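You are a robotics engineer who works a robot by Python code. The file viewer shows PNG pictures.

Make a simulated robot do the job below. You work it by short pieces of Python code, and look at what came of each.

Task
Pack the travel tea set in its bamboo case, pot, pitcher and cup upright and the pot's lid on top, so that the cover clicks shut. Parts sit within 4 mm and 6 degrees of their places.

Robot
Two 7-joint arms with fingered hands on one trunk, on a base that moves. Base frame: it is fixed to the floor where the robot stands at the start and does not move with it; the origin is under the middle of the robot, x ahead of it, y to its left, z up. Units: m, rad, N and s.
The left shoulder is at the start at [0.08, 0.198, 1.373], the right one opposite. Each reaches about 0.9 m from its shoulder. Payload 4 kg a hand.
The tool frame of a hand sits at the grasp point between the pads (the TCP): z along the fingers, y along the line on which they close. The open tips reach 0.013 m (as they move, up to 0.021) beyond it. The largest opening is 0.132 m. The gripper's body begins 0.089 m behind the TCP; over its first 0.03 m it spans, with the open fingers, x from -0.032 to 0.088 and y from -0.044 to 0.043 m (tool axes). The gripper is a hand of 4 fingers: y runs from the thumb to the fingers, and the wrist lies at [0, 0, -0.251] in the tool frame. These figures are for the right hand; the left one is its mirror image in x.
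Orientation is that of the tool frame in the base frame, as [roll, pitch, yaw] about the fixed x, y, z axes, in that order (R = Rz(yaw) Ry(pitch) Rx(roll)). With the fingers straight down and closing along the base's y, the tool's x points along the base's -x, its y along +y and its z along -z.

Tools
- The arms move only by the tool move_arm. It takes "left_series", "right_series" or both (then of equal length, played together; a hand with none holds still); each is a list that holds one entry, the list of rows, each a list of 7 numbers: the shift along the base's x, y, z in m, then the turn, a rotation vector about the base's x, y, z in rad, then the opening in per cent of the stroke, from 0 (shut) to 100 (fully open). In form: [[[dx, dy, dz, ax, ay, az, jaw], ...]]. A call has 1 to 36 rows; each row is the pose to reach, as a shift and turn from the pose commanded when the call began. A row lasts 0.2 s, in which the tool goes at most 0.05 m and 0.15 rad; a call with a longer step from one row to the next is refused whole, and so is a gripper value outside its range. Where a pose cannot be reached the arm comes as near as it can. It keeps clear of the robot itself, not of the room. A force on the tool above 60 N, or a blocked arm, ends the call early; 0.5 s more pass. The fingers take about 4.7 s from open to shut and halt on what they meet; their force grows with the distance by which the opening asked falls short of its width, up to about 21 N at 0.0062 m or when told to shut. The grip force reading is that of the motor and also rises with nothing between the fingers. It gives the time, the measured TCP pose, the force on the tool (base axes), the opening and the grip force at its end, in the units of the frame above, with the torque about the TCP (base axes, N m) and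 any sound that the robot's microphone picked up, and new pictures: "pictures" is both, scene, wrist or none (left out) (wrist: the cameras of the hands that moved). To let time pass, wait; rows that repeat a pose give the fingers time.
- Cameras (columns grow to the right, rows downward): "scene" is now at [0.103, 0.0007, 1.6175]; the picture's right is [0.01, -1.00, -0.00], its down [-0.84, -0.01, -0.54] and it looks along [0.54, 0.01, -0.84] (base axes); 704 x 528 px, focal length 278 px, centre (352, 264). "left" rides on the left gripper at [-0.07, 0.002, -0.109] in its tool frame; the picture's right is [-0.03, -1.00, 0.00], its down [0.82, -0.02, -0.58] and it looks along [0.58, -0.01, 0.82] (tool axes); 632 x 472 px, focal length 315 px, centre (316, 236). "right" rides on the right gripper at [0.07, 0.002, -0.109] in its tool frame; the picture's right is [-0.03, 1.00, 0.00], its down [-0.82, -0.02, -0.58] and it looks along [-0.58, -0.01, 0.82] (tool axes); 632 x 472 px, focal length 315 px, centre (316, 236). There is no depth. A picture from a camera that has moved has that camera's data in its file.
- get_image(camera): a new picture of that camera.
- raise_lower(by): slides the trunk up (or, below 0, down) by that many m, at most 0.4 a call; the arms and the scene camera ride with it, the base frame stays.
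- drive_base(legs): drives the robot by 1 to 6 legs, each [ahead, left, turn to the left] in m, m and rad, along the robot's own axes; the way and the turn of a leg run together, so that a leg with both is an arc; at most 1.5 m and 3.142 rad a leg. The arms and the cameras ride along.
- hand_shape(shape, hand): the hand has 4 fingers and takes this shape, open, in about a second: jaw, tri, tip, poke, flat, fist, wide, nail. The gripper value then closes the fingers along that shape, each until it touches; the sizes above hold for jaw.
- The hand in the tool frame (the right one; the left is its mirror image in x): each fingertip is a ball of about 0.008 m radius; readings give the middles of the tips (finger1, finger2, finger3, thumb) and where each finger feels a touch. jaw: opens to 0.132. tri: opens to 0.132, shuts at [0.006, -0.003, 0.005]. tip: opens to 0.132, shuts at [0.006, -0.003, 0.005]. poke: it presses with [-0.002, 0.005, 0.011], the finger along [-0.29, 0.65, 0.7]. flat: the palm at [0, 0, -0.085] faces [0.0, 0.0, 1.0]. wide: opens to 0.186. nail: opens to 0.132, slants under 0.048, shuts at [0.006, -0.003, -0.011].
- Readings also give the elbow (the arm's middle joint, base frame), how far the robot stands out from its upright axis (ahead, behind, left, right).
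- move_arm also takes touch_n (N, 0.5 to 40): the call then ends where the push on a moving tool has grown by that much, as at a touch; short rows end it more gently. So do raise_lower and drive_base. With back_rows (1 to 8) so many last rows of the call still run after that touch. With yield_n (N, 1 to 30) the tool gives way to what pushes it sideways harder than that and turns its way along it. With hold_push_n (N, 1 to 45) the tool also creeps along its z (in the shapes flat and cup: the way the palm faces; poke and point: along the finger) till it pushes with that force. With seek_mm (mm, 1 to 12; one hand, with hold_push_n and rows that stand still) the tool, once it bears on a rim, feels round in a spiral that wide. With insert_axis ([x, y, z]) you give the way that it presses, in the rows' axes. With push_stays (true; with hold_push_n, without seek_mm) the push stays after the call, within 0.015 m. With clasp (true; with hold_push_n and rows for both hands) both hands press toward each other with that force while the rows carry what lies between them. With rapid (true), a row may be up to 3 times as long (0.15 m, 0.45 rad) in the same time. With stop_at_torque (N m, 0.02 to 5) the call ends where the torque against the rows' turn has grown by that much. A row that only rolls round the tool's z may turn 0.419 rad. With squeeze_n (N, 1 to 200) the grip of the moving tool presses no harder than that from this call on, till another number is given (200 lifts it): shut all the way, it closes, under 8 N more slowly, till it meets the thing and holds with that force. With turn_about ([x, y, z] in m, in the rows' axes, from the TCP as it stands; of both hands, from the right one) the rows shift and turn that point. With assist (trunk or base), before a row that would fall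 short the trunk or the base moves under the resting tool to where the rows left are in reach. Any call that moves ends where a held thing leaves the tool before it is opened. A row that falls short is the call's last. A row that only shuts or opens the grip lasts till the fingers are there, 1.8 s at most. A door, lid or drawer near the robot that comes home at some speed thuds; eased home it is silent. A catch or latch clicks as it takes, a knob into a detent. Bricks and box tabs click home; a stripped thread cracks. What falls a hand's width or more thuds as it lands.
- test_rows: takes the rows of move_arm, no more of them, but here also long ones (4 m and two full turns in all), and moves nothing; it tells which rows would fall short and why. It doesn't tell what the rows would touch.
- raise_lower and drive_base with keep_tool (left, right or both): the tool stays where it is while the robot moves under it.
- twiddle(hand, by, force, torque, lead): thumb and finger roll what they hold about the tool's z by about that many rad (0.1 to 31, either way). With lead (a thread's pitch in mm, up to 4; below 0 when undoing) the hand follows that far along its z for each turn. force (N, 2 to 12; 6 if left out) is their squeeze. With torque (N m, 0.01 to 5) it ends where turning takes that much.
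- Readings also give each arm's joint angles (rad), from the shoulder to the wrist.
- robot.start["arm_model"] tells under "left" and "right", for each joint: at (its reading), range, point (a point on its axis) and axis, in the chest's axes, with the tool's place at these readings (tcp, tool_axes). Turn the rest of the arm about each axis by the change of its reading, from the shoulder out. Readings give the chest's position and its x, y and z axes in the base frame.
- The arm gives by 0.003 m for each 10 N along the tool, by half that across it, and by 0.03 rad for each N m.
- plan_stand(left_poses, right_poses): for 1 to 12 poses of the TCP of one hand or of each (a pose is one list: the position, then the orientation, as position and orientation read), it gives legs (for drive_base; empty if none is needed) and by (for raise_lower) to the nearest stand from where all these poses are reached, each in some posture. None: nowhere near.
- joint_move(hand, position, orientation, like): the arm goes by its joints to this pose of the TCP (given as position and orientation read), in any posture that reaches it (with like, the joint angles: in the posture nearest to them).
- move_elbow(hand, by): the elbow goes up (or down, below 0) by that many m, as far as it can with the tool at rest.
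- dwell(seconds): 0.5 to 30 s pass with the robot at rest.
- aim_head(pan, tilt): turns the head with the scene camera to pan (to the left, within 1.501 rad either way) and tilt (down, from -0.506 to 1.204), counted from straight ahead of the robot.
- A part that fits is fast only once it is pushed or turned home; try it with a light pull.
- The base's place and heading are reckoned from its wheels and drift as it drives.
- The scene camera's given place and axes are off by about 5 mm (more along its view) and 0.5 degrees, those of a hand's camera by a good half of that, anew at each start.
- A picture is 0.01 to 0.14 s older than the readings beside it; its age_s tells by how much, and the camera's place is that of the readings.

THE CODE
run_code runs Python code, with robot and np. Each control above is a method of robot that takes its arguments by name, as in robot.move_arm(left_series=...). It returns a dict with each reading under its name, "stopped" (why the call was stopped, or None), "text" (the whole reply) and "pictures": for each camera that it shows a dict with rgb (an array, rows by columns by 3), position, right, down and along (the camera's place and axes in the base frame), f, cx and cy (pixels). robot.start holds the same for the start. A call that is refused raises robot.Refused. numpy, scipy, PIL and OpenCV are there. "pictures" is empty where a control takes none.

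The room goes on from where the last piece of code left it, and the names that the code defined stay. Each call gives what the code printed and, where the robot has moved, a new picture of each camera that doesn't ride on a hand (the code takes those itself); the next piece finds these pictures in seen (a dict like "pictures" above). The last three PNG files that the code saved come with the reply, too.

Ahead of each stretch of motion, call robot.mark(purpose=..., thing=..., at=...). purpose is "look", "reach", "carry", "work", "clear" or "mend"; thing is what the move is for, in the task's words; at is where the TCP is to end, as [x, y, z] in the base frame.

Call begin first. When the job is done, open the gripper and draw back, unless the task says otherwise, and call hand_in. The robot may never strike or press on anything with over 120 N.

Request:
begin()

```text
The code runs in /workdir/runs/start0.
clock: 0.0
left_position: [0.3716, 0.114, 1.0208]
left_orientation: [-3.141, 0.0, 3.141]
left_ft_force: [1.3, -0.7, 0.0]
left_moment: [0.01, 0.0, -0.01]
left_width: 0.1315
left_grasp_force: 0.1
left_shape: jaw
left_fingertips: [[-0.0183, 0.0737, 0.0054], [0.0183, 0.0745, 0.0055], [0.0182, -0.0739, 0.0046], [-0.018, -0.0737, 0.0053]]
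left_joint angles: [-0.276, -0.869, 1.625, 1.285, 1.918, 2.784, -2.519]
left_elbow: [0.0909, 0.1936, 1.1696]
right_position: [0.3319, -0.2017, 0.9584]
right_orientation: [3.141, -0.001, 3.141]
right_ft_force: [-0.1, 0.7, -0.5]
right_moment: [0.0, -0.02, -0.02]
right_width: 0.132
right_grasp_force: 0.1
right_shape: jaw
right_fingertips: [[0.0179, 0.0744, 0.0044], [-0.0174, 0.0743, 0.005], [-0.0174, -0.0731, 0.0056], [0.0182, -0.0745, 0.0052]]
right_joint angles: [0.019, -0.853, 1.164, 1.698, 2.005, 2.686, 0.414]
right_elbow: [0.0379, -0.1984, 1.117]
trunk travel left (down, up): [-0.782, 0.058]
robot x, y, heading: [-0.0013, 0.0019, 0.001]
stands out: [0.466, 0.275, 0.3, 0.285]
chest position: [0.0012, 0.0001, 1.373]
chest axes: [[1.0, 0.0, -0.0008], [0.0, 1.0, 0.0001], [0.0008, -0.0001, 1.0]]
head pan, tilt: [0.012, 0.998]
at 0 s; pictures: scene
```

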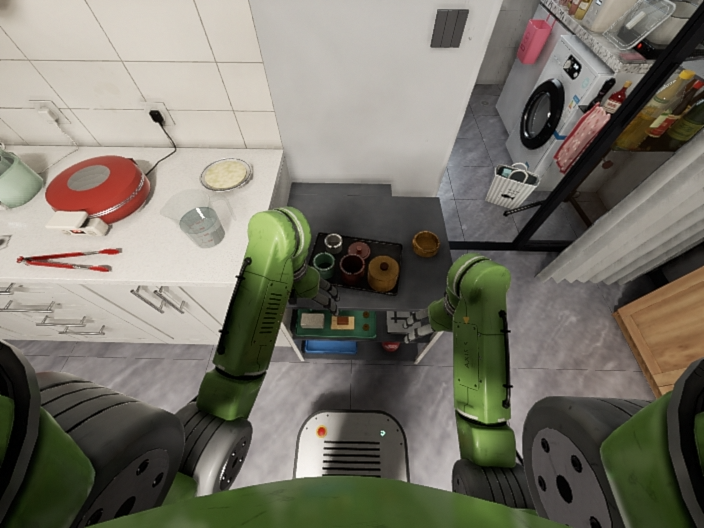

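```python
from PIL import Image
import cv2, json
def save(p,name,crop=None,scale=1):
    im=Image.fromarray(np.asarray(p['rgb']).astype('uint8'))
    if crop: im=im.crop(crop)
    if scale!=1: im=im.resize((int(im.width*scale),int(im.height*scale)),Image.LANCZOS)
    im.save(name)
print(robot.start.keys())
r=robot.get_image(camera='scene'); print(r.keys()); S0=r['pictures']['scene']
print({k:v for k,v in S0.items() if k!='rgb'})
L0=robot.get_image(camera='left')['pictures']['left']
R0=robot.get_image(camera='right')['pictures']['right']
for p in (L0,R0): print({k:v for k,v in p.items() if k!='rgb'})
save(S0,'s.png',(280,190,470,330),6); save(L0,'l.png',None,2); save(R0,'r.png',None,2)
print(robot.start['arm_model'])
```

```text
dict_keys(['stopped', 'text', 'clock', 'left_position', 'left_orientation', 'left_ft_force', 'left_moment', 'left_width', 'left_grasp_force', 'left_shape', 'left_fingertips', 'left_joint angles', 'left_elbow', 'right_position', 'right_orientation', 'right_ft_force', 'right_moment', 'right_width', 'right_grasp_force', 'right_shape', 'right_fingertips', 'right_joint angles', 'right_elbow', 'trunk travel left (down, up)', 'robot x, y, heading', 'stands out', 'chest position', 'chest axes', 'head pan, tilt', 'pictures', 'arm_model'])
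dict_keys(['stopped', 'text', 'taken', 'pictures'])
{'position': array([1.0300e-01, 7.0000e-04, 1.6175e+00]), 'right': array([ 1.200e-02, -9.999e-01, -1.000e-04]), 'down': array([-0.8412, -0.01  , -0.5407]), 'along': array([ 0.5407,  0.0066, -0.8412]), 'f': 278.2, 'cx': 352.0, 'cy': 264.0, 'age_s': 0.024}
{'position': array([0.4403, 0.1159, 1.1299]), 'right': array([ 2.720e-02, -9.996e-01, -3.000e-04]), 'down': array([-0.8161, -0.0224,  0.5775]), 'along': array([-0.5773, -0.0154, -0.8164]), 'f': 315.1, 'cx': 316.0, 'cy': 236.0, 'age_s': 0.056}
{'position': array([ 0.2611, -0.1998,  1.0662]), 'right': array([0.0258, 0.9997, 0.0011]), 'down': array([ 0.8168, -0.0217,  0.5765]), 'along': array([ 0.5764, -0.0139, -0.8171]), 'f': 315.1, 'cx': 316.0, 'cy': 236.0, 'age_s': 0.037}
{'left': {'at': [-0.27646, -0.86935, 1.6242, 1.28526, 1.91777, 2.7838, -2.51834], 'range': [[-1.8675, 1.8675], [-1.15192, 2.16421], [-0.45379, 1.65806], [0.03491, 2.56563], [-2.86234, 2.86234], [-2.86234, 2.86234], [-3.00197, 3.00197]], 'point': [[0.0788, 0.1977, 0.1002], [0.0789, 0.1977, 0.0002], [-0.0444, 0.2327, -0.1083], [0.0916, 0.1941, -0.2058], [0.1911, 0.1659, -0.1937], [0.369, 0.1154, -0.0997], [0.3691, 0.1154, -0.1697]], 'axis': [[-0.0008, 0.0001, 1.0], [-0.273, -0.962, -0.0001], [-0.273, -0.962, -0.0001], [-0.273, -0.962, -0.0001], [-0.8576, 0.2434, -0.4532], [-0.7036, 0.5057, 0.4993], [-0.0011, 0.0002, 1.0]], 'slides': [False, False, False, False, False, False, False], 'tcp': [0.3693, 0.1154, -0.351], 'tool_axes': [[-1.0, 0.0002, -0.0011], [0.0002, 1.0, -0.0002], [0.0011, -0.0002, -1.0]]}, 'right': {'at': [0.0199, -0.85434, 1.16431, 1.69803, 2.00486, 2.68606, 0.41434], 'range': [[-1.8675, 1.8675], [-1.15192, 2.16421], [-0.45379, 1.65806], [0.03491, 2.56563], [-2.86234, 2.86234], [-2.86234,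 2.86234], [-3.00197, 3.00197]], 'point': [[0.0788, -0.1973, 0.1003], [0.0789, -0.1974, 0.0002], [-0.0476, -0.1949, -0.1102], [0.038, -0.1966, -0.2591], [0.1417, -0.1986, -0.2503], [0.3296, -0.2023, -0.1623], [0.3296, -0.2023, -0.2323]], 'axis': [[0.0008, -0.0001, -1.0], [-0.0198, -0.9998, 0.0001], [-0.0198, -0.9998, 0.0001], [-0.0198, -0.9998, 0.0001], [0.9055, -0.0179, 0.424], [0.7932, 0.3485, -0.4995], [0.0009, 0.0, -1.0]], 'slides': [False, False, False, False, False, False, False], 'tcp': [0.3298, -0.2023, -0.4136], 'tool_axes': [[-1.0, 0.0002, -0.0009], [0.0002, 1.0, 0.0], [0.0009, 0.0, -1.0]]}}
at 0 s; pictures: s.png, l.png, r.png
```

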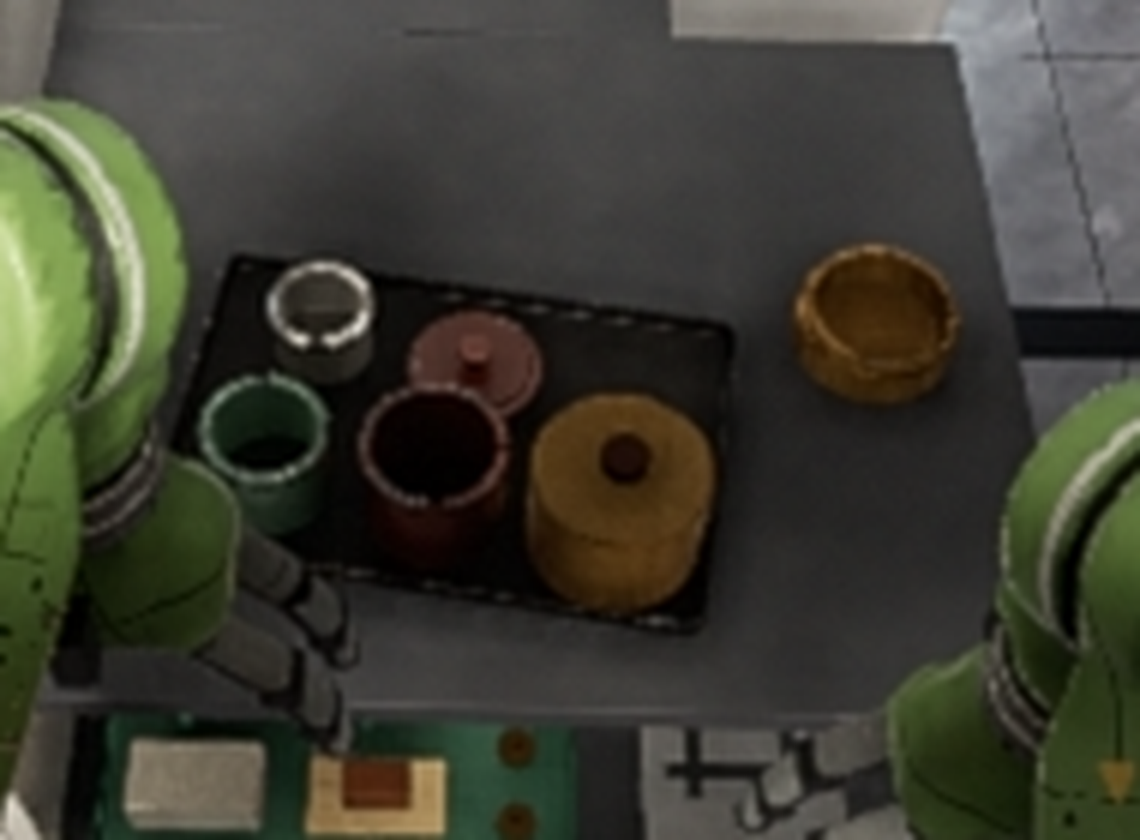

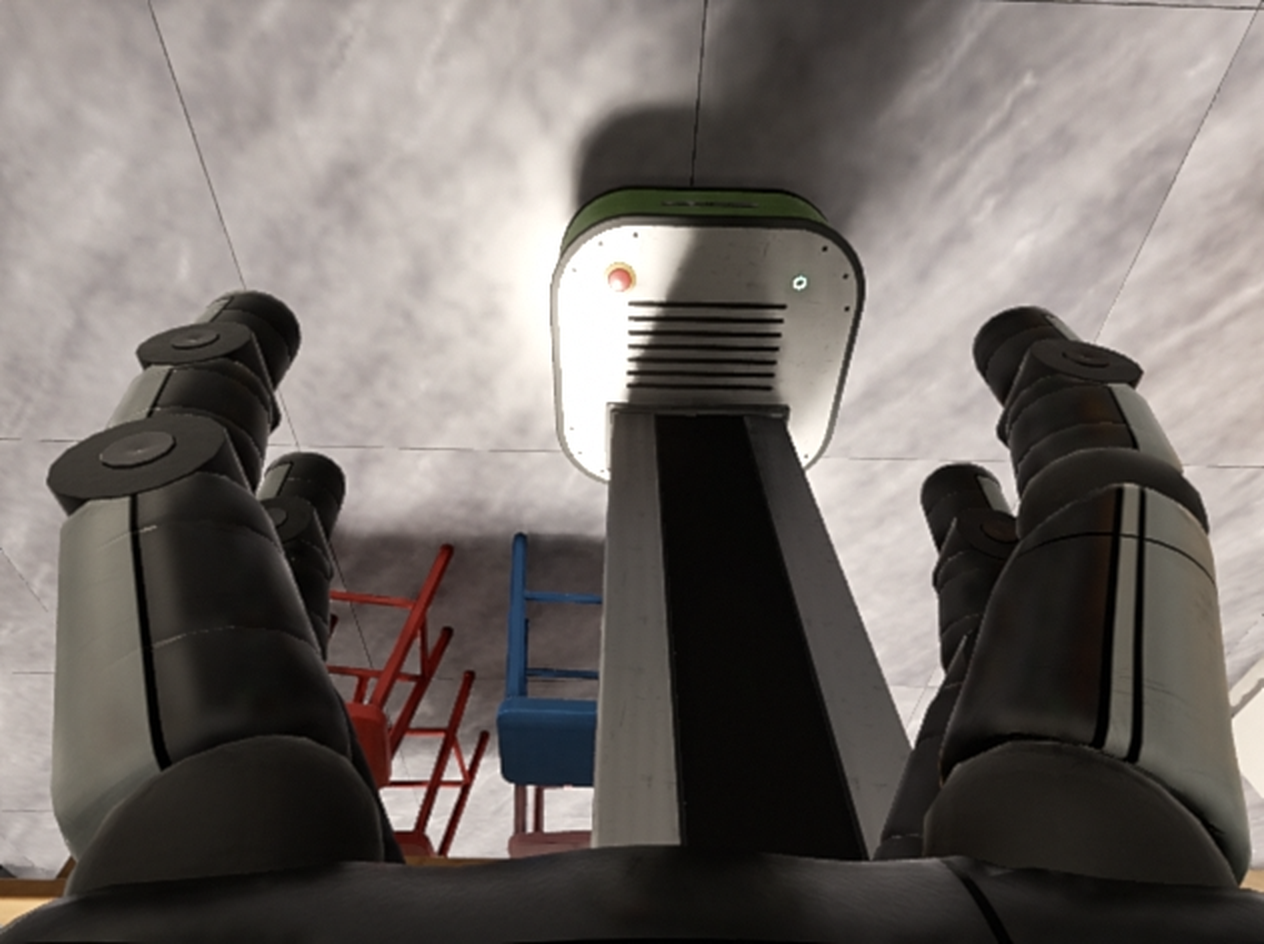

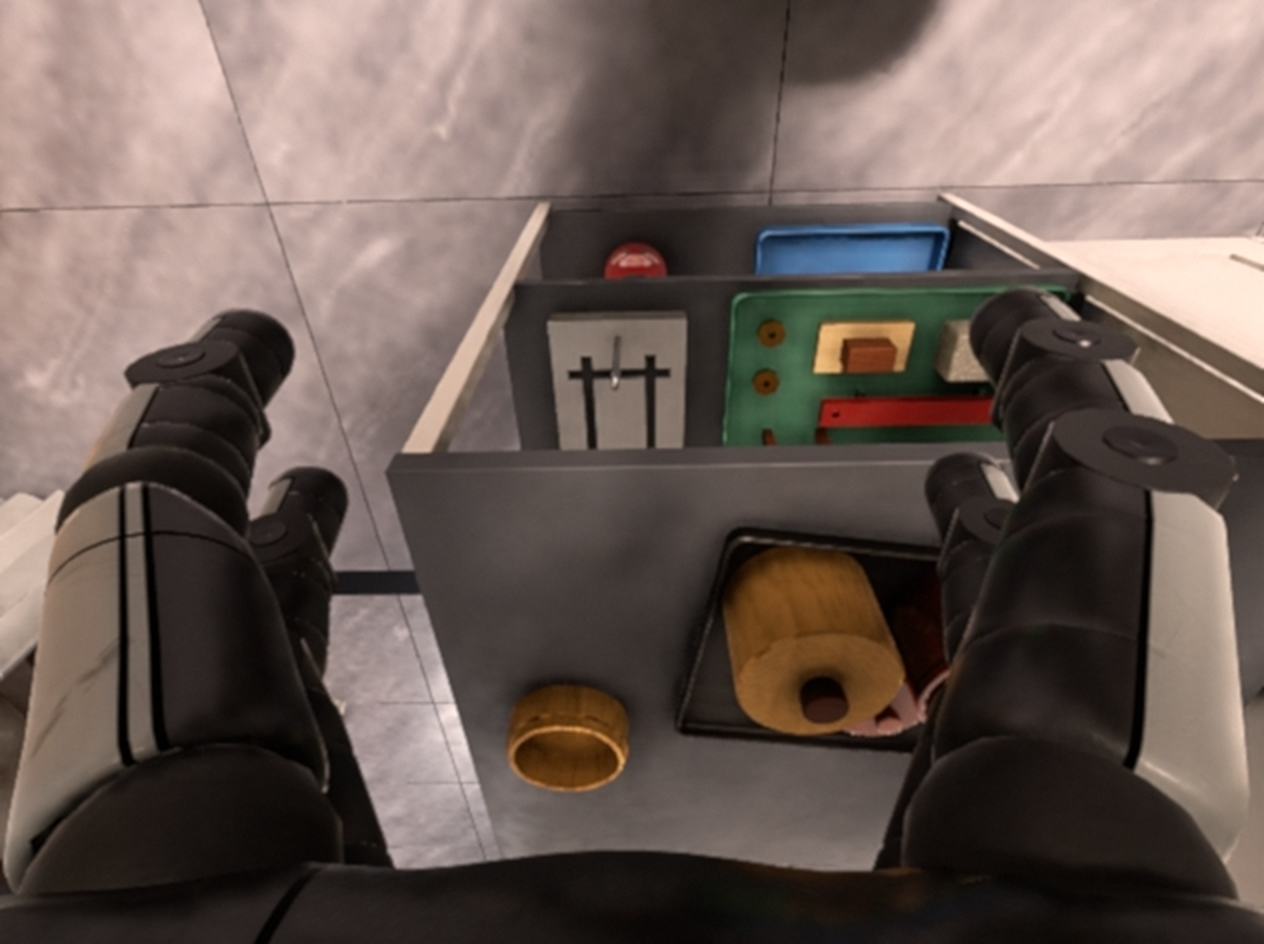

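```python
def grab(cam,n=6):
    ps=[robot.get_image(camera=cam)['pictures'][cam] for _ in range(n)]
    p=dict(ps[-1]); p['rgb']=np.mean([q['rgb'].astype(float) for q in ps],0); return p
def ray(p,u,v):
    d=np.array(p['along'])+np.array(p['right'])*(u-p['cx'])/p['f']+np.array(p['down'])*(v-p['cy'])/p['f']
    return np.array(p['position']),d/np.linalg.norm(d)
def onz(p,u,v,z):
    o,d=ray(p,u,v); return o+d*(z-o[2])/d[2]
def proj(p,X):
    X=np.asarray(X,float)-p['position']; z=X@p['along']
    return np.stack([p['cx']+p['f']*(X@p['right'])/z,p['cy']+p['f']*(X@p['down'])/z],-1)
def tri(*obs):
    A=np.zeros((3,3));b=np.zeros(3)
    for p,u,v in obs:
        o,d=ray(p,u,v);M=np.eye(3)-np.outer(d,d);A+=M;b+=M@o
    X=np.linalg.solve(A,b)
    return X.round(4),[(proj(p,X)-[u,v]).round(1) for p,u,v in obs]
def save(p,name,crop=None,scale=1,gamma=1):
    a=np.asarray(p['rgb']).astype(float)
    a=255*(a/255)**gamma
    im=Image.fromarray(a.clip(0,255).astype('uint8'))
    if crop: im=im.crop(crop)
    if scale!=1: im=im.resize((int(im.width*scale),int(im.height*scale)),Image.BICUBIC)
    im.save(name)
S0=grab('scene',10);R0=grab('right',10)
save(S0,'s.png',(300,215,450,320),8,0.6); save(R0,'r.png',(230,240,490,420),5,0.6)
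print('case rim',tri((S0,280+877/6,190+305/6),(R0,568/2,755/2)))
print('cover knob',tri((S0,280+626/6,190+455/6),(R0,825/2,706/2)))
print('tray far right',tri((S0,280+733/6,190+327/6),(R0,678/2,730/2)))
print('tray near right',tri((S0,280+698/6,190+630/6),(R0,733/2,530/2)))
```

```text
case rim (array([ 0.7482, -0.2682,  0.7788]), [array([-1. ,  0.3]), array([-2.2,  1. ])])
cover knob (array([ 0.5913, -0.097 ,  0.8446]), [array([-0.8,  0.6]), array([-2.,  2.])])
tray far right (array([ 0.7379, -0.178 ,  0.7658]), [array([-1.2,  0.6]), array([-2.5,  1.8])])
tray near right (array([ 0.5277, -0.1436,  0.7593]), [array([-0.6,  0.7]), array([-1.5,  1.9])])
at 0 s; pictures: s.png, r.png
```

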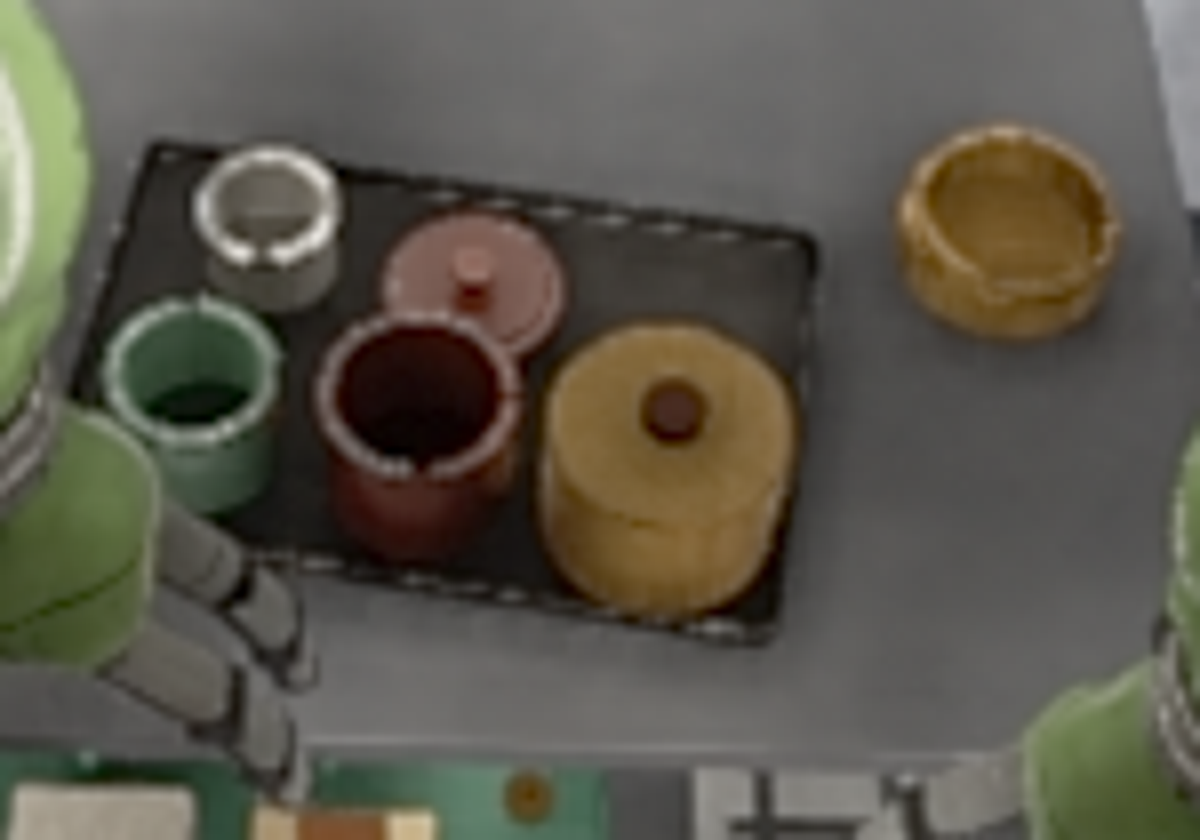

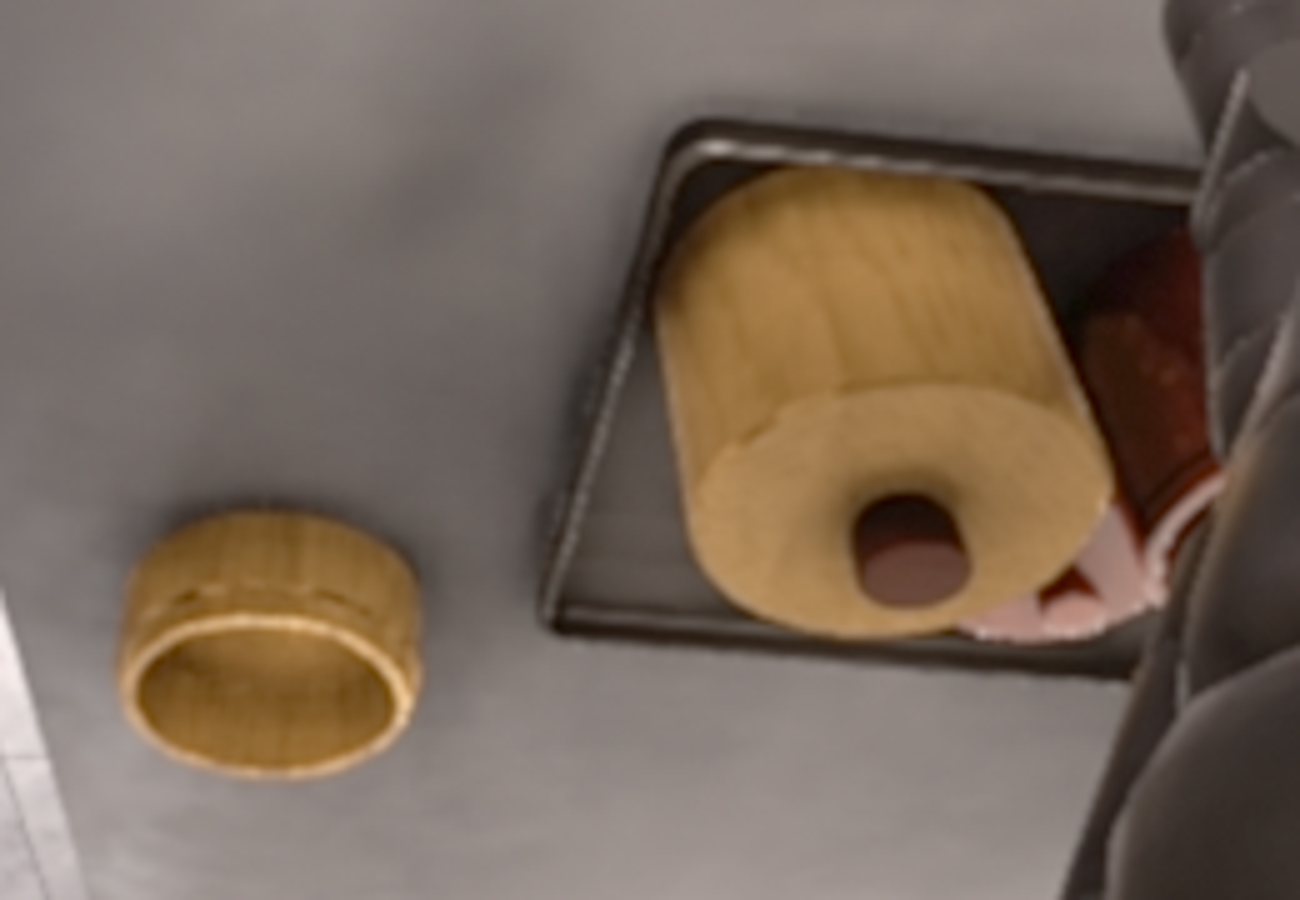

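```python
def s8(x,y): return (300+x/8,215+y/8)
def r5(x,y): return (230+x/5,240+y/5)
print('shelf corner',tri((S0,449,308.5),(R0,390/2,470/2)))
for z in (0.74,0.75): 
    print(z,[onz(S0,u,v,z).round(3) for u,v in [(350,309),(439,197),(391,184),(292,183),(392,196)]], onz(R0,195,235,z).round(3),onz(R0,450,230,z).round(3))
def circ(p,pts,z):
    P=np.array([onz(p,u,v,z)[:2] for u,v in pts])
    A=np.c_[2*P,np.ones(len(P))]; s=np.linalg.lstsq(A,(P**2).sum(1),rcond=None)[0]
    r=np.sqrt(s[2]+s[0]**2+s[1]**2); return s[:2].round(4),round(2*r,4),np.std(np.linalg.norm(P-s[:2],axis=1)).round(4)
D={'pot':([(316,392),(522,392),(420,308),(420,480)],(410,562)),'pitcher':([(106,370),(280,370),(195,296),(190,447)],(200,517)),'cup':([(196,208),(342,205),(270,143),(265,268)],(272,312)),'lid':([(383,285),(568,290),(475,208),(530,350)],None),'cover':([(548,425),(797,430),(665,320),(675,528)],(650,615)),'case':([(908,210),(1110,215),(1005,124),(1020,300)],(1005,340))}
for k,(pts,b) in D.items():
    print(k, None if b is None else onz(S0,*s8(*b),0.75).round(3))
    for z in (0.76,0.78,0.80,0.82,0.84):
        c,d,e=circ(S0,[s8(*q) for q in pts],z); print('   ',z,c,d,'near',round(c[0]-d/2,3))
dn=[np.pi,0,np.pi]
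poses=[[0.75,-0.27,0.80]+dn,[0.75,-0.27,0.97]+dn,[0.75,0.07,0.78]+dn,[0.75,0.07,0.92]+dn,[0.61,0.1,0.8]+dn,[0.59,-0.1,0.84]+dn]
print(robot.plan_stand(right_poses=poses)['text'])
```

```text
shelf corner (array([ 0.4755, -0.3316,  0.7621]), [array([5. , 1.7]), array([14.3,  3.3])])
0.74 [array([0.485, 0.012, 0.74 ]), array([ 1.025, -0.374,  0.74 ]), array([ 1.107, -0.167,  0.74 ]), array([1.108, 0.29 , 0.74 ]), array([ 1.029, -0.166,  0.74 ])] [ 0.486 -0.358  0.74 ] [ 0.486 -0.038  0.74 ]
0.75 [array([0.481, 0.012, 0.75 ]), array([ 1.014, -0.37 ,  0.75 ]), array([ 1.095, -0.165,  0.75 ]), array([1.096, 0.286, 0.75 ]), array([ 1.018, -0.164,  0.75 ])] [ 0.479 -0.353  0.75 ] [ 0.48  -0.043  0.75 ]
pot [0.571 0.009 0.75 ]
    0.76 [0.6543 0.0061] 0.094 near 0.607
    0.78 [0.6414 0.0059] 0.0918 near 0.595
    0.8 [0.6286 0.0058] 0.0896 near 0.584
    0.82 [0.6157 0.0057] 0.0874 near 0.572
    0.84 [0.6028 0.0056] 0.0852 near 0.56
pitcher [0.593 0.103 0.75 ]
    0.76 [0.6651 0.1104] 0.0818 near 0.624
    0.78 [0.652  0.1078] 0.0798 near 0.612
    0.8 [0.6389 0.1052] 0.0779 near 0.6
    0.82 [0.6258 0.1027] 0.076 near 0.588
    0.84 [0.6127 0.1001] 0.0741 near 0.576
cup [0.705 0.076 0.75 ]
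    0.76 [0.7614 0.0799] 0.0734 near 0.725
    0.78 [0.7461 0.0781] 0.0717 near 0.71
    0.8 [0.7307 0.0762] 0.07 near 0.696
    0.82 [0.7154 0.0744] 0.0683 near 0.681
    0.84 [0.7    0.0725] 0.0666 near 0.667
lid None
    0.76 [ 0.7155 -0.0202] 0.0887 near 0.671
    0.78 [ 0.7012 -0.0197] 0.0866 near 0.658
    0.8 [ 0.6869 -0.0192] 0.0846 near 0.645
    0.82 [ 0.6726 -0.0187] 0.0825 near 0.631
    0.84 [ 0.6583 -0.0182] 0.0804 near 0.618
cover [ 0.546 -0.096  0.75 ]
    0.76 [ 0.6399 -0.1091] 0.1122 near 0.584
    0.78 [ 0.6274 -0.1065] 0.1095 near 0.573
    0.8 [ 0.6149 -0.104 ] 0.1069 near 0.561
    0.82 [ 0.6023 -0.1014] 0.1043 near 0.55
    0.84 [ 0.5898 -0.0988] 0.1017 near 0.539
case [ 0.693 -0.269  0.75 ]
    0.76 [ 0.7626 -0.2779] 0.1023 near 0.711
    0.78 [ 0.7472 -0.2714] 0.0999 near 0.697
    0.8 [ 0.7318 -0.2649] 0.0975 near 0.683
    0.82 [ 0.7165 -0.2584] 0.0951 near 0.669
    0.84 [ 0.7011 -0.2519] 0.0927 near 0.655
legs: [[0.15, 0.0, 0.0], [0.0, 0.0, 0.524]]
by: -0.1
at 0 s; pictures: scene
```

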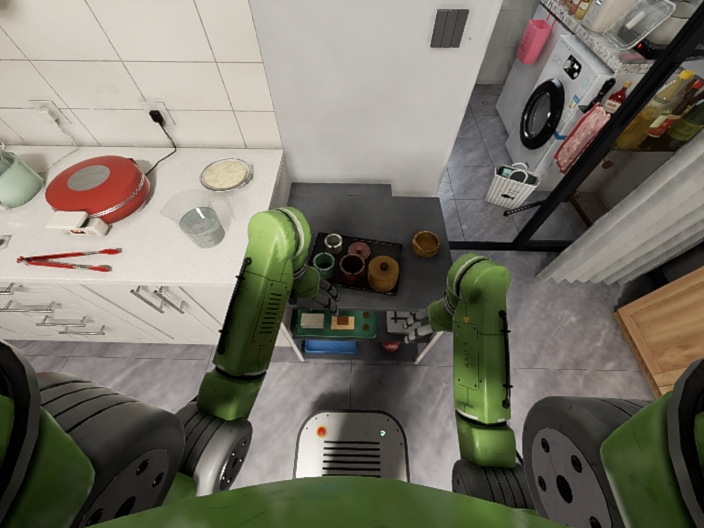

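```python
from scipy.spatial.transform import Rotation as Rot
from scipy.optimize import least_squares
AM=robot.start['arm_model']
def fk(h,q):
    m=AM[h]; R=np.eye(3); t=np.zeros(3); pts=[]
    for i in range(7):
        p=np.array(m['point'][i]); a=np.array(m['axis'][i]); a/=np.linalg.norm(a)
        pts.append(R@p+t)
        Ri=Rot.from_rotvec(a*(q[i]-m['at'][i])).as_matrix()
        t=R@(p-Ri@p)+t; R=R@Ri
    return R@np.array(m['tcp'])+t, R@np.array(m['tool_axes']).T, np.array(pts)
def Rdown(yaw): return Rot.from_euler('xyz',[np.pi,0,yaw]).as_matrix()
def ik(h,P,Rm,stand,q0=None):
    x,y,th,z=stand; Rb=Rot.from_euler('z',th).as_matrix()
    Pc=Rb.T@(np.array(P)-[x,y,z]); Rc=Rb.T@Rm
    m=AM[h]; rg=np.array(m['range']); q0=np.array(m['at'] if q0 is None else q0)
    def f(q):
        p,R,_=fk(h,q); return np.r_[(p-Pc)*10,Rot.from_matrix(R@Rc.T).as_rotvec()*2,0.005*(q-q0)]
    s=least_squares(f,np.clip(q0,rg[:,0]+0.031,rg[:,1]-0.031),bounds=(rg[:,0]+0.03,rg[:,1]-0.03))
    return s.x,np.linalg.norm(s.fun[:6])/10
T={'case':[0.75,-0.27,0.80],'caseUp':[0.75,-0.27,0.99],'cup':[0.745,0.078,0.78],'cupUp':[0.745,0.078,0.9],'pit':[0.63,0.104,0.8],'cov':[0.59,-0.1,0.84],'covUp':[0.59,-0.1,0.98]}
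for stand in [(0.18,0,0,1.22),(0.18,0.08,0,1.22),(0.18,0.08,0,1.27),(0.16,0.0,0.3,1.25)]:
  for yaw in (np.pi/2,-np.pi/2):
    print(stand,yaw)
    for k,P in T.items():
        q,e=ik('right',P,Rdown(yaw),stand); print('  ',k,q.round(2),round(e,4), 'elbow z',round(fk('right',q)[2][3,2]+stand[3],3))
save(S0,'s.png',(150,130,560,500),3,0.7)
print([onz(S0,u,v,0.9).round(3) for u,v in [(200,283),(283,150),(200,240)]])
```

```text
(0.18, 0, 0, 1.22) 1.5707963267948966
   case [0.15 0.31 0.51 1.12 2.13 2.54 1.98] 0.0 elbow z 0.973
   caseUp [0.15 0.32 1.46 0.27 1.87 2.83 1.73] 0.0 elbow z 1.132
   cup [-0.52  0.62  0.29  0.85  2.37  2.2   2.88] 0.0 elbow z 1.009
   cupUp [-0.52  0.69  0.38  0.99  1.87  2.83  2.39] 0.0 elbow z 1.042
   pit [-0.68  0.29  0.42  1.29  2.02  2.67  2.7 ] 0.0 elbow z 0.956
   cov [-0.29 -0.54  1.31  1.27  1.87  2.83  2.16] 0.0 elbow z 0.982
   covUp [-0.29 -0.74  1.63  1.41  1.87  2.83  2.16] 0.0576 elbow z 1.018
(0.18, 0, 0, 1.22) -1.5707963267948966
   case [ 0.15  0.18  0.87  0.8   2.27  2.35 -1.02] 0.0 elbow z 1.002
   caseUp [ 0.15  0.32  1.51  0.19  1.96  2.74 -1.33] 0.0 elbow z 1.139
   cup [-0.52  0.56  0.45  0.71  2.4   2.14 -0.22] 0.0 elbow z 1.021
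   cupUp [-0.52  0.57  0.75  0.64  2.12  2.55 -0.51] 0.0 elbow z 1.071
   pit [-0.68  0.11  0.85  0.93  2.21  2.44 -0.25] 0.0 elbow z 0.987
   cov [-0.29 -0.65  1.53  1.1   2.09  2.59 -0.77] 0.0 elbow z 1.006
   covUp [-0.29 -0.74  1.63  1.41  1.87  2.83 -0.98] 0.0576 elbow z 1.018
(0.18, 0.08, 0, 1.22) 1.5707963267948966
   case [0.3  0.38 0.49 1.04 2.19 2.46 1.89] 0.0 elbow z 0.984
   caseUp [0.3  0.42 1.33 0.31 1.87 2.83 1.57] 0.0 elbow z 1.132
   cup [-0.38  0.44  0.4   1.01  2.27  2.34  2.65] 0.0 elbow z 0.983
   cupUp [-0.38  0.41  0.81  0.84  1.87  2.83  2.26] 0.0 elbow z 1.042
   pit [-0.54  0.08  0.57  1.4   1.87  2.83  2.41] 0.0 elbow z 0.942
   cov [-0.05 -0.6   1.34  1.32  1.87  2.83  1.93] 0.0 elbow z 0.982
   covUp [-0.05 -0.83  1.63  1.5   1.87  2.83  1.93] 0.0588 elbow z 1.015
(0.18, 0.08, 0, 1.22) -1.5707963267948966
   case [ 0.3   0.27  0.8   0.76  2.3   2.3  -1.14] 0.0 elbow z 1.009
   caseUp [ 0.3   0.42  1.39  0.2   1.99  2.71 -1.46] 0.0 elbow z 1.143
   cup [-0.38  0.35  0.63  0.8   2.34  2.24 -0.42] 0.0 elbow z 1.0
   cupUp [-0.38  0.35  1.    0.63  2.06  2.62 -0.7 ] 0.0 elbow z 1.062
   pit [-0.54 -0.13  1.05  1.01  2.17  2.49 -0.44] 0.0 elbow z 0.98
   cov [-0.05 -0.75  1.58  1.12  2.12  2.55 -0.97] 0.0 elbow z 1.011
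   covUp [-0.05 -0.83  1.63  1.5   1.87  2.83 -1.22] 0.0588 elbow z 1.015
(0.18, 0.08, 0, 1.27) 1.5707963267948966
   case [0.3  0.38 0.43 0.97 2.35 2.22 2.05] 0.0 elbow z 1.024
   caseUp [0.3  0.34 1.13 0.58 1.87 2.83 1.57] 0.0 elbow z 1.132
   cup [-0.38  0.44  0.35  0.92  2.42  2.11  2.8 ] 0.0 elbow z 1.026
   cupUp [-0.38  0.51  0.39  1.14  1.93  2.77  2.31] 0.0 elbow z 1.046
   pit [-0.54  0.07  0.5   1.35  2.17  2.48  2.71] 0.0 elbow z 0.981
   cov [-0.05 -0.39  0.86  1.58  1.87  2.83  1.93] 0.0 elbow z 0.982
   covUp [-0.05 -0.78  1.63  1.33  1.87  2.83  1.93] 0.0309 elbow z 1.067
(0.18, 0.08, 0, 1.27) -1.5707963267948966
   case [ 0.3   0.3   0.65  0.77  2.4   2.13 -1.04] 0.0 elbow z 1.041
   caseUp [ 0.3   0.32  1.26  0.4   2.05  2.64 -1.4 ] 0.0 elbow z 1.15
   cup [-0.38  0.39  0.51  0.78  2.45  2.05 -0.31] 0.0 elbow z 1.037
   cupUp [-0.38  0.34  0.83  0.75  2.17  2.49 -0.59] 0.0 elbow z 1.08
   pit [-0.54 -0.09  0.87  1.06  2.29  2.31 -0.31] 0.0 elbow z 1.008
   cov [-0.05 -0.65  1.32  1.23  2.2   2.44 -0.89] 0.0 elbow z 1.027
   covUp [-0.05 -0.78  1.63  1.33  1.87  2.83 -1.22] 0.0309 elbow z 1.067
(0.16, 0.0, 0.3, 1.25) 1.5707963267948966
   case [0.53 0.18 0.55 1.18 2.19 2.46 1.96] 0.0 elbow z 0.984
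   caseUp [0.53 0.1  1.55 0.41 1.87 2.83 1.65] 0.0 elbow z 1.132
   cup [-0.19  0.39  0.39  1.01  2.34  2.24  2.83] 0.0 elbow z 1.0
   cupUp [-0.19  0.38  0.67  1.01  1.87  2.83  2.37] 0.0 elbow z 1.042
   pit [-0.38  0.1   0.47  1.42  2.05  2.63  2.73] 0.0 elbow z 0.961
   cov [ 0.08 -0.6   1.1   1.56  1.87  2.83  2.09] 0.0 elbow z 0.982
   covUp [ 0.08 -0.96  1.63  1.56  1.87  2.83  2.09] 0.043 elbow z 1.044
(0.16, 0.0, 0.3, 1.25) -1.5707963267948966
   case [ 0.53  0.04  0.89  0.88  2.31  2.29 -1.06] 0.0 elbow z 1.012
   caseUp [ 0.53  0.1   1.61  0.31  1.98  2.71 -1.39] 0.0 elbow z 1.142
   cup [-0.19  0.31  0.6   0.83  2.39  2.16 -0.26] 0.0 elbow z 1.015
   cupUp [-0.19  0.28  0.95  0.73  2.1   2.58 -0.55] 0.0 elbow z 1.067
   pit [-0.38 -0.11  0.92  1.06  2.23  2.4  -0.23] 0.0 elbow z 0.994
   cov [ 0.08 -0.81  1.42  1.31  2.16  2.5  -0.77] 0.0 elbow z 1.018
   covUp [ 0.08 -0.96  1.63  1.56  1.87  2.83 -1.05] 0.043 elbow z 1.044
[array([0.493, 0.452, 0.9  ]), array([1.125, 0.3  , 0.9  ]), array([0.651, 0.501, 0.9  ])]
at 0 s; pictures: s.png
```

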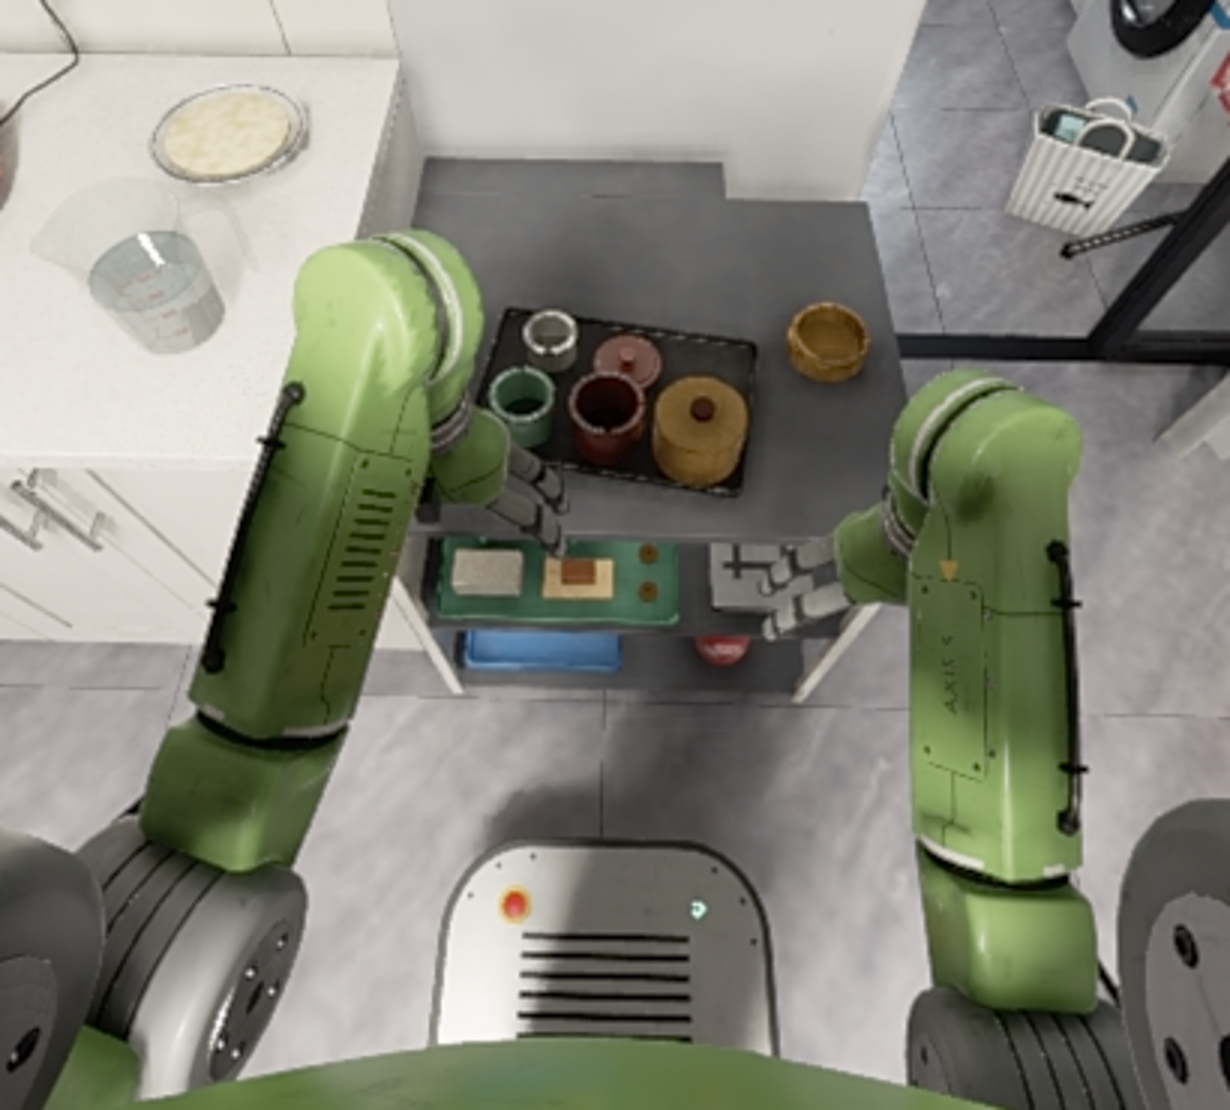

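```python
print('     ',' '.join(f'{r:4.2f}' for r in np.arange(0.25,0.62,0.03)))
for dz in np.arange(-0.26,-0.64,-0.03):
    row=[]
    for r in np.arange(0.25,0.62,0.03):
        q,e=ik('right',[0.079+r,-0.197,dz],Rdown(-np.pi/2),(0,0,0,0)); row.append(' ok ' if e<0.001 else ' -- ')
    print(f'{dz:5.2f}',' '.join(row))
```

```text
0.25 0.28 0.31 0.34 0.37 0.40 0.43 0.46 0.49 0.52 0.55 0.58 0.61
-0.26  --   --   --   --   --   --   --   ok   ok   ok   ok   ok   ok 
-0.29  --   --   --   --   --   --   ok   ok   ok   ok   ok   ok   ok 
-0.32  --   --   --   --   --   ok   ok   ok   ok   ok   ok   ok   ok 
-0.35  ok   ok   ok   ok   ok   ok   ok   ok   ok   ok   ok   ok   ok 
-0.38  ok   ok   ok   ok   ok   ok   ok   ok   ok   ok   ok   ok   ok 
-0.41  ok   ok   ok   ok   ok   ok   ok   ok   ok   ok   ok   ok   ok 
-0.44  ok   ok   ok   ok   ok   ok   ok   ok   ok   ok   ok   ok   ok 
-0.47  ok   ok   ok   ok   ok   ok   ok   ok   ok   ok   ok   ok   ok 
-0.50  ok   ok   ok   ok   ok   ok   ok   ok   ok   ok   ok   ok   -- 
-0.53  ok   ok   ok   ok   ok   ok   ok   ok   ok   ok   ok   ok   -- 
-0.56  ok   ok   ok   ok   ok   ok   ok   ok   ok   ok   ok   --   -- 
-0.59  ok   ok   ok   ok   ok   ok   ok   ok   ok   ok   ok   --   -- 
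-0.62  ok   ok   ok   ok   ok   ok   ok   ok   ok   ok   --   --   --
at 0 s; pictures: none, as the robot has not moved
```

```python
robot.mark(purpose='reach',thing='pot',at=[0.495,-0.065,0.958])
r=robot.drive_base(legs=[[0.112,-0.02,0.38]]); print(r['text'])
S1=grab('scene',8);R1=grab('right',8)
save(R1,'r.png',None,2,0.7)
```

```text
clock: 2.1
left_position: [0.4148, 0.2463, 1.0196]
left_orientation: [3.141, -0.003, -2.763]
left_ft_force: [-0.3, -0.8, -0.1]
left_moment: [0.01, 0.03, 0.03]
left_width: 0.1315
left_grasp_force: 0.0
left_shape: jaw
left_fingertips: [[-0.0183, 0.0737, 0.0054], [0.0183, 0.0745, 0.0055], [0.0182, -0.0739, 0.0046], [-0.018, -0.0737, 0.0053]]
left_joint angles: [-0.278, -0.869, 1.623, 1.285, 1.918, 2.784, -2.519]
left_elbow: [0.1256, 0.2143, 1.1669]
right_position: [0.4961, -0.064, 0.9575]
right_orientation: [-3.141, -0.004, -2.763]
right_ft_force: [0.6, -0.7, 0.2]
right_moment: [0.01, -0.03, -0.03]
right_width: 0.132
right_grasp_force: 0.1
right_shape: jaw
right_fingertips: [[0.0179, 0.0744, 0.0044], [-0.0174, 0.0743, 0.005], [-0.0174, -0.0731, 0.0056], [0.0182, -0.0745, 0.0052]]
right_joint angles: [0.019, -0.853, 1.164, 1.696, 2.004, 2.688, 0.414]
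right_elbow: [0.2226, -0.165, 1.1125]
trunk travel left (down, up): [-0.782, 0.058]
robot x, y, heading: [0.1139, 0.001, 0.377]
stands out: [0.467, 0.275, 0.3, 0.285]
chest position: [0.1143, 0.0028, 1.373]
chest axes: [[0.929, 0.3701, -0.0021], [-0.3701, 0.929, 0.0001], [0.002, 0.0007, 1.0]]
head pan, tilt: [0.012, 0.998]
at 2 s; pictures: scene, r.png
```

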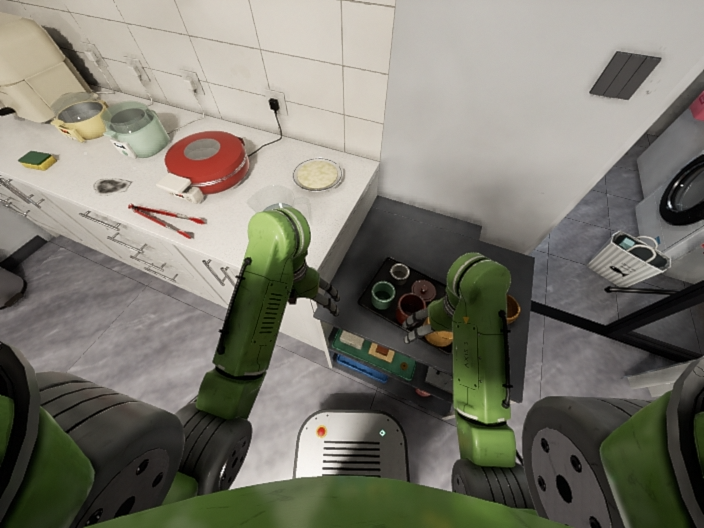

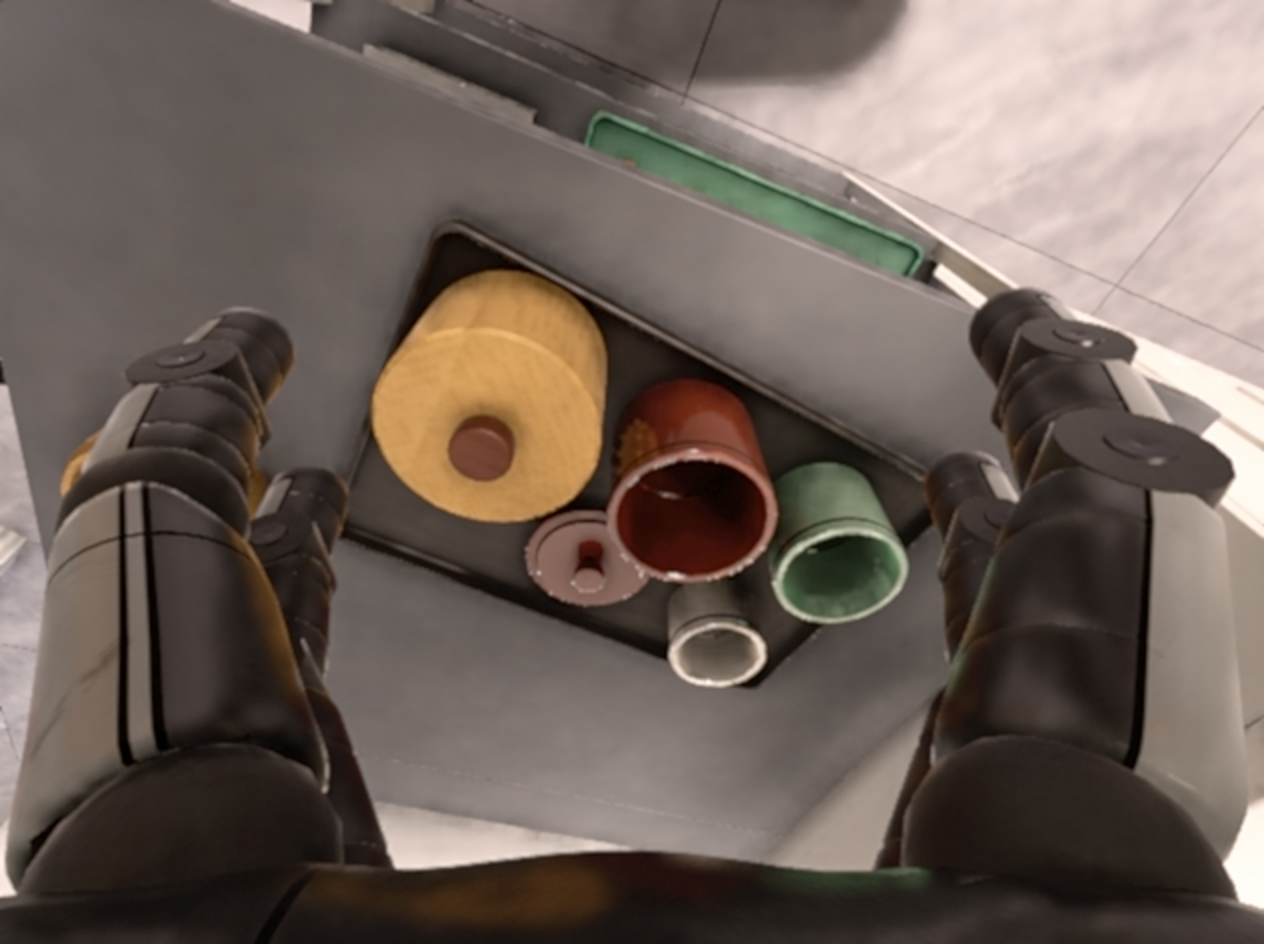

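```python
print('knob',tri((R1,482/2,451/2),(R0,*r5(914,566))), tri((R1,482/2,451/2),(S0,*s8(676,410))))
robot.mark(purpose='reach',thing='pot',at=[0.496,-0.064,0.898])
r=robot.raise_lower(by=-0.06); print(r['right_position'],r['right_orientation'],r['left_position'],r['chest position'],r['stopped'])
S2=grab('scene',8);R2=grab('right',8)
save(R1,'r1.png',(170,120,470,360),4.5,0.7);save(R2,'r2.png',(150,160,490,440),4,0.7)
```

```text
knob (array([ 0.5879, -0.0955,  0.845 ]), [array([ 0.8, -0.3]), array([-0.4,  0.4])]) (array([ 0.5813, -0.0968,  0.8584]), [array([-2.3,  1.8]), array([-0.4,  0.6])])
[0.4933, -0.0647, 0.8992] [-3.14, -0.001, -2.764] [0.4147, 0.2452, 0.9608] [0.1132, 0.0008, 1.3156] None
at 3 s; pictures: scene, r1.png, r2.png
```

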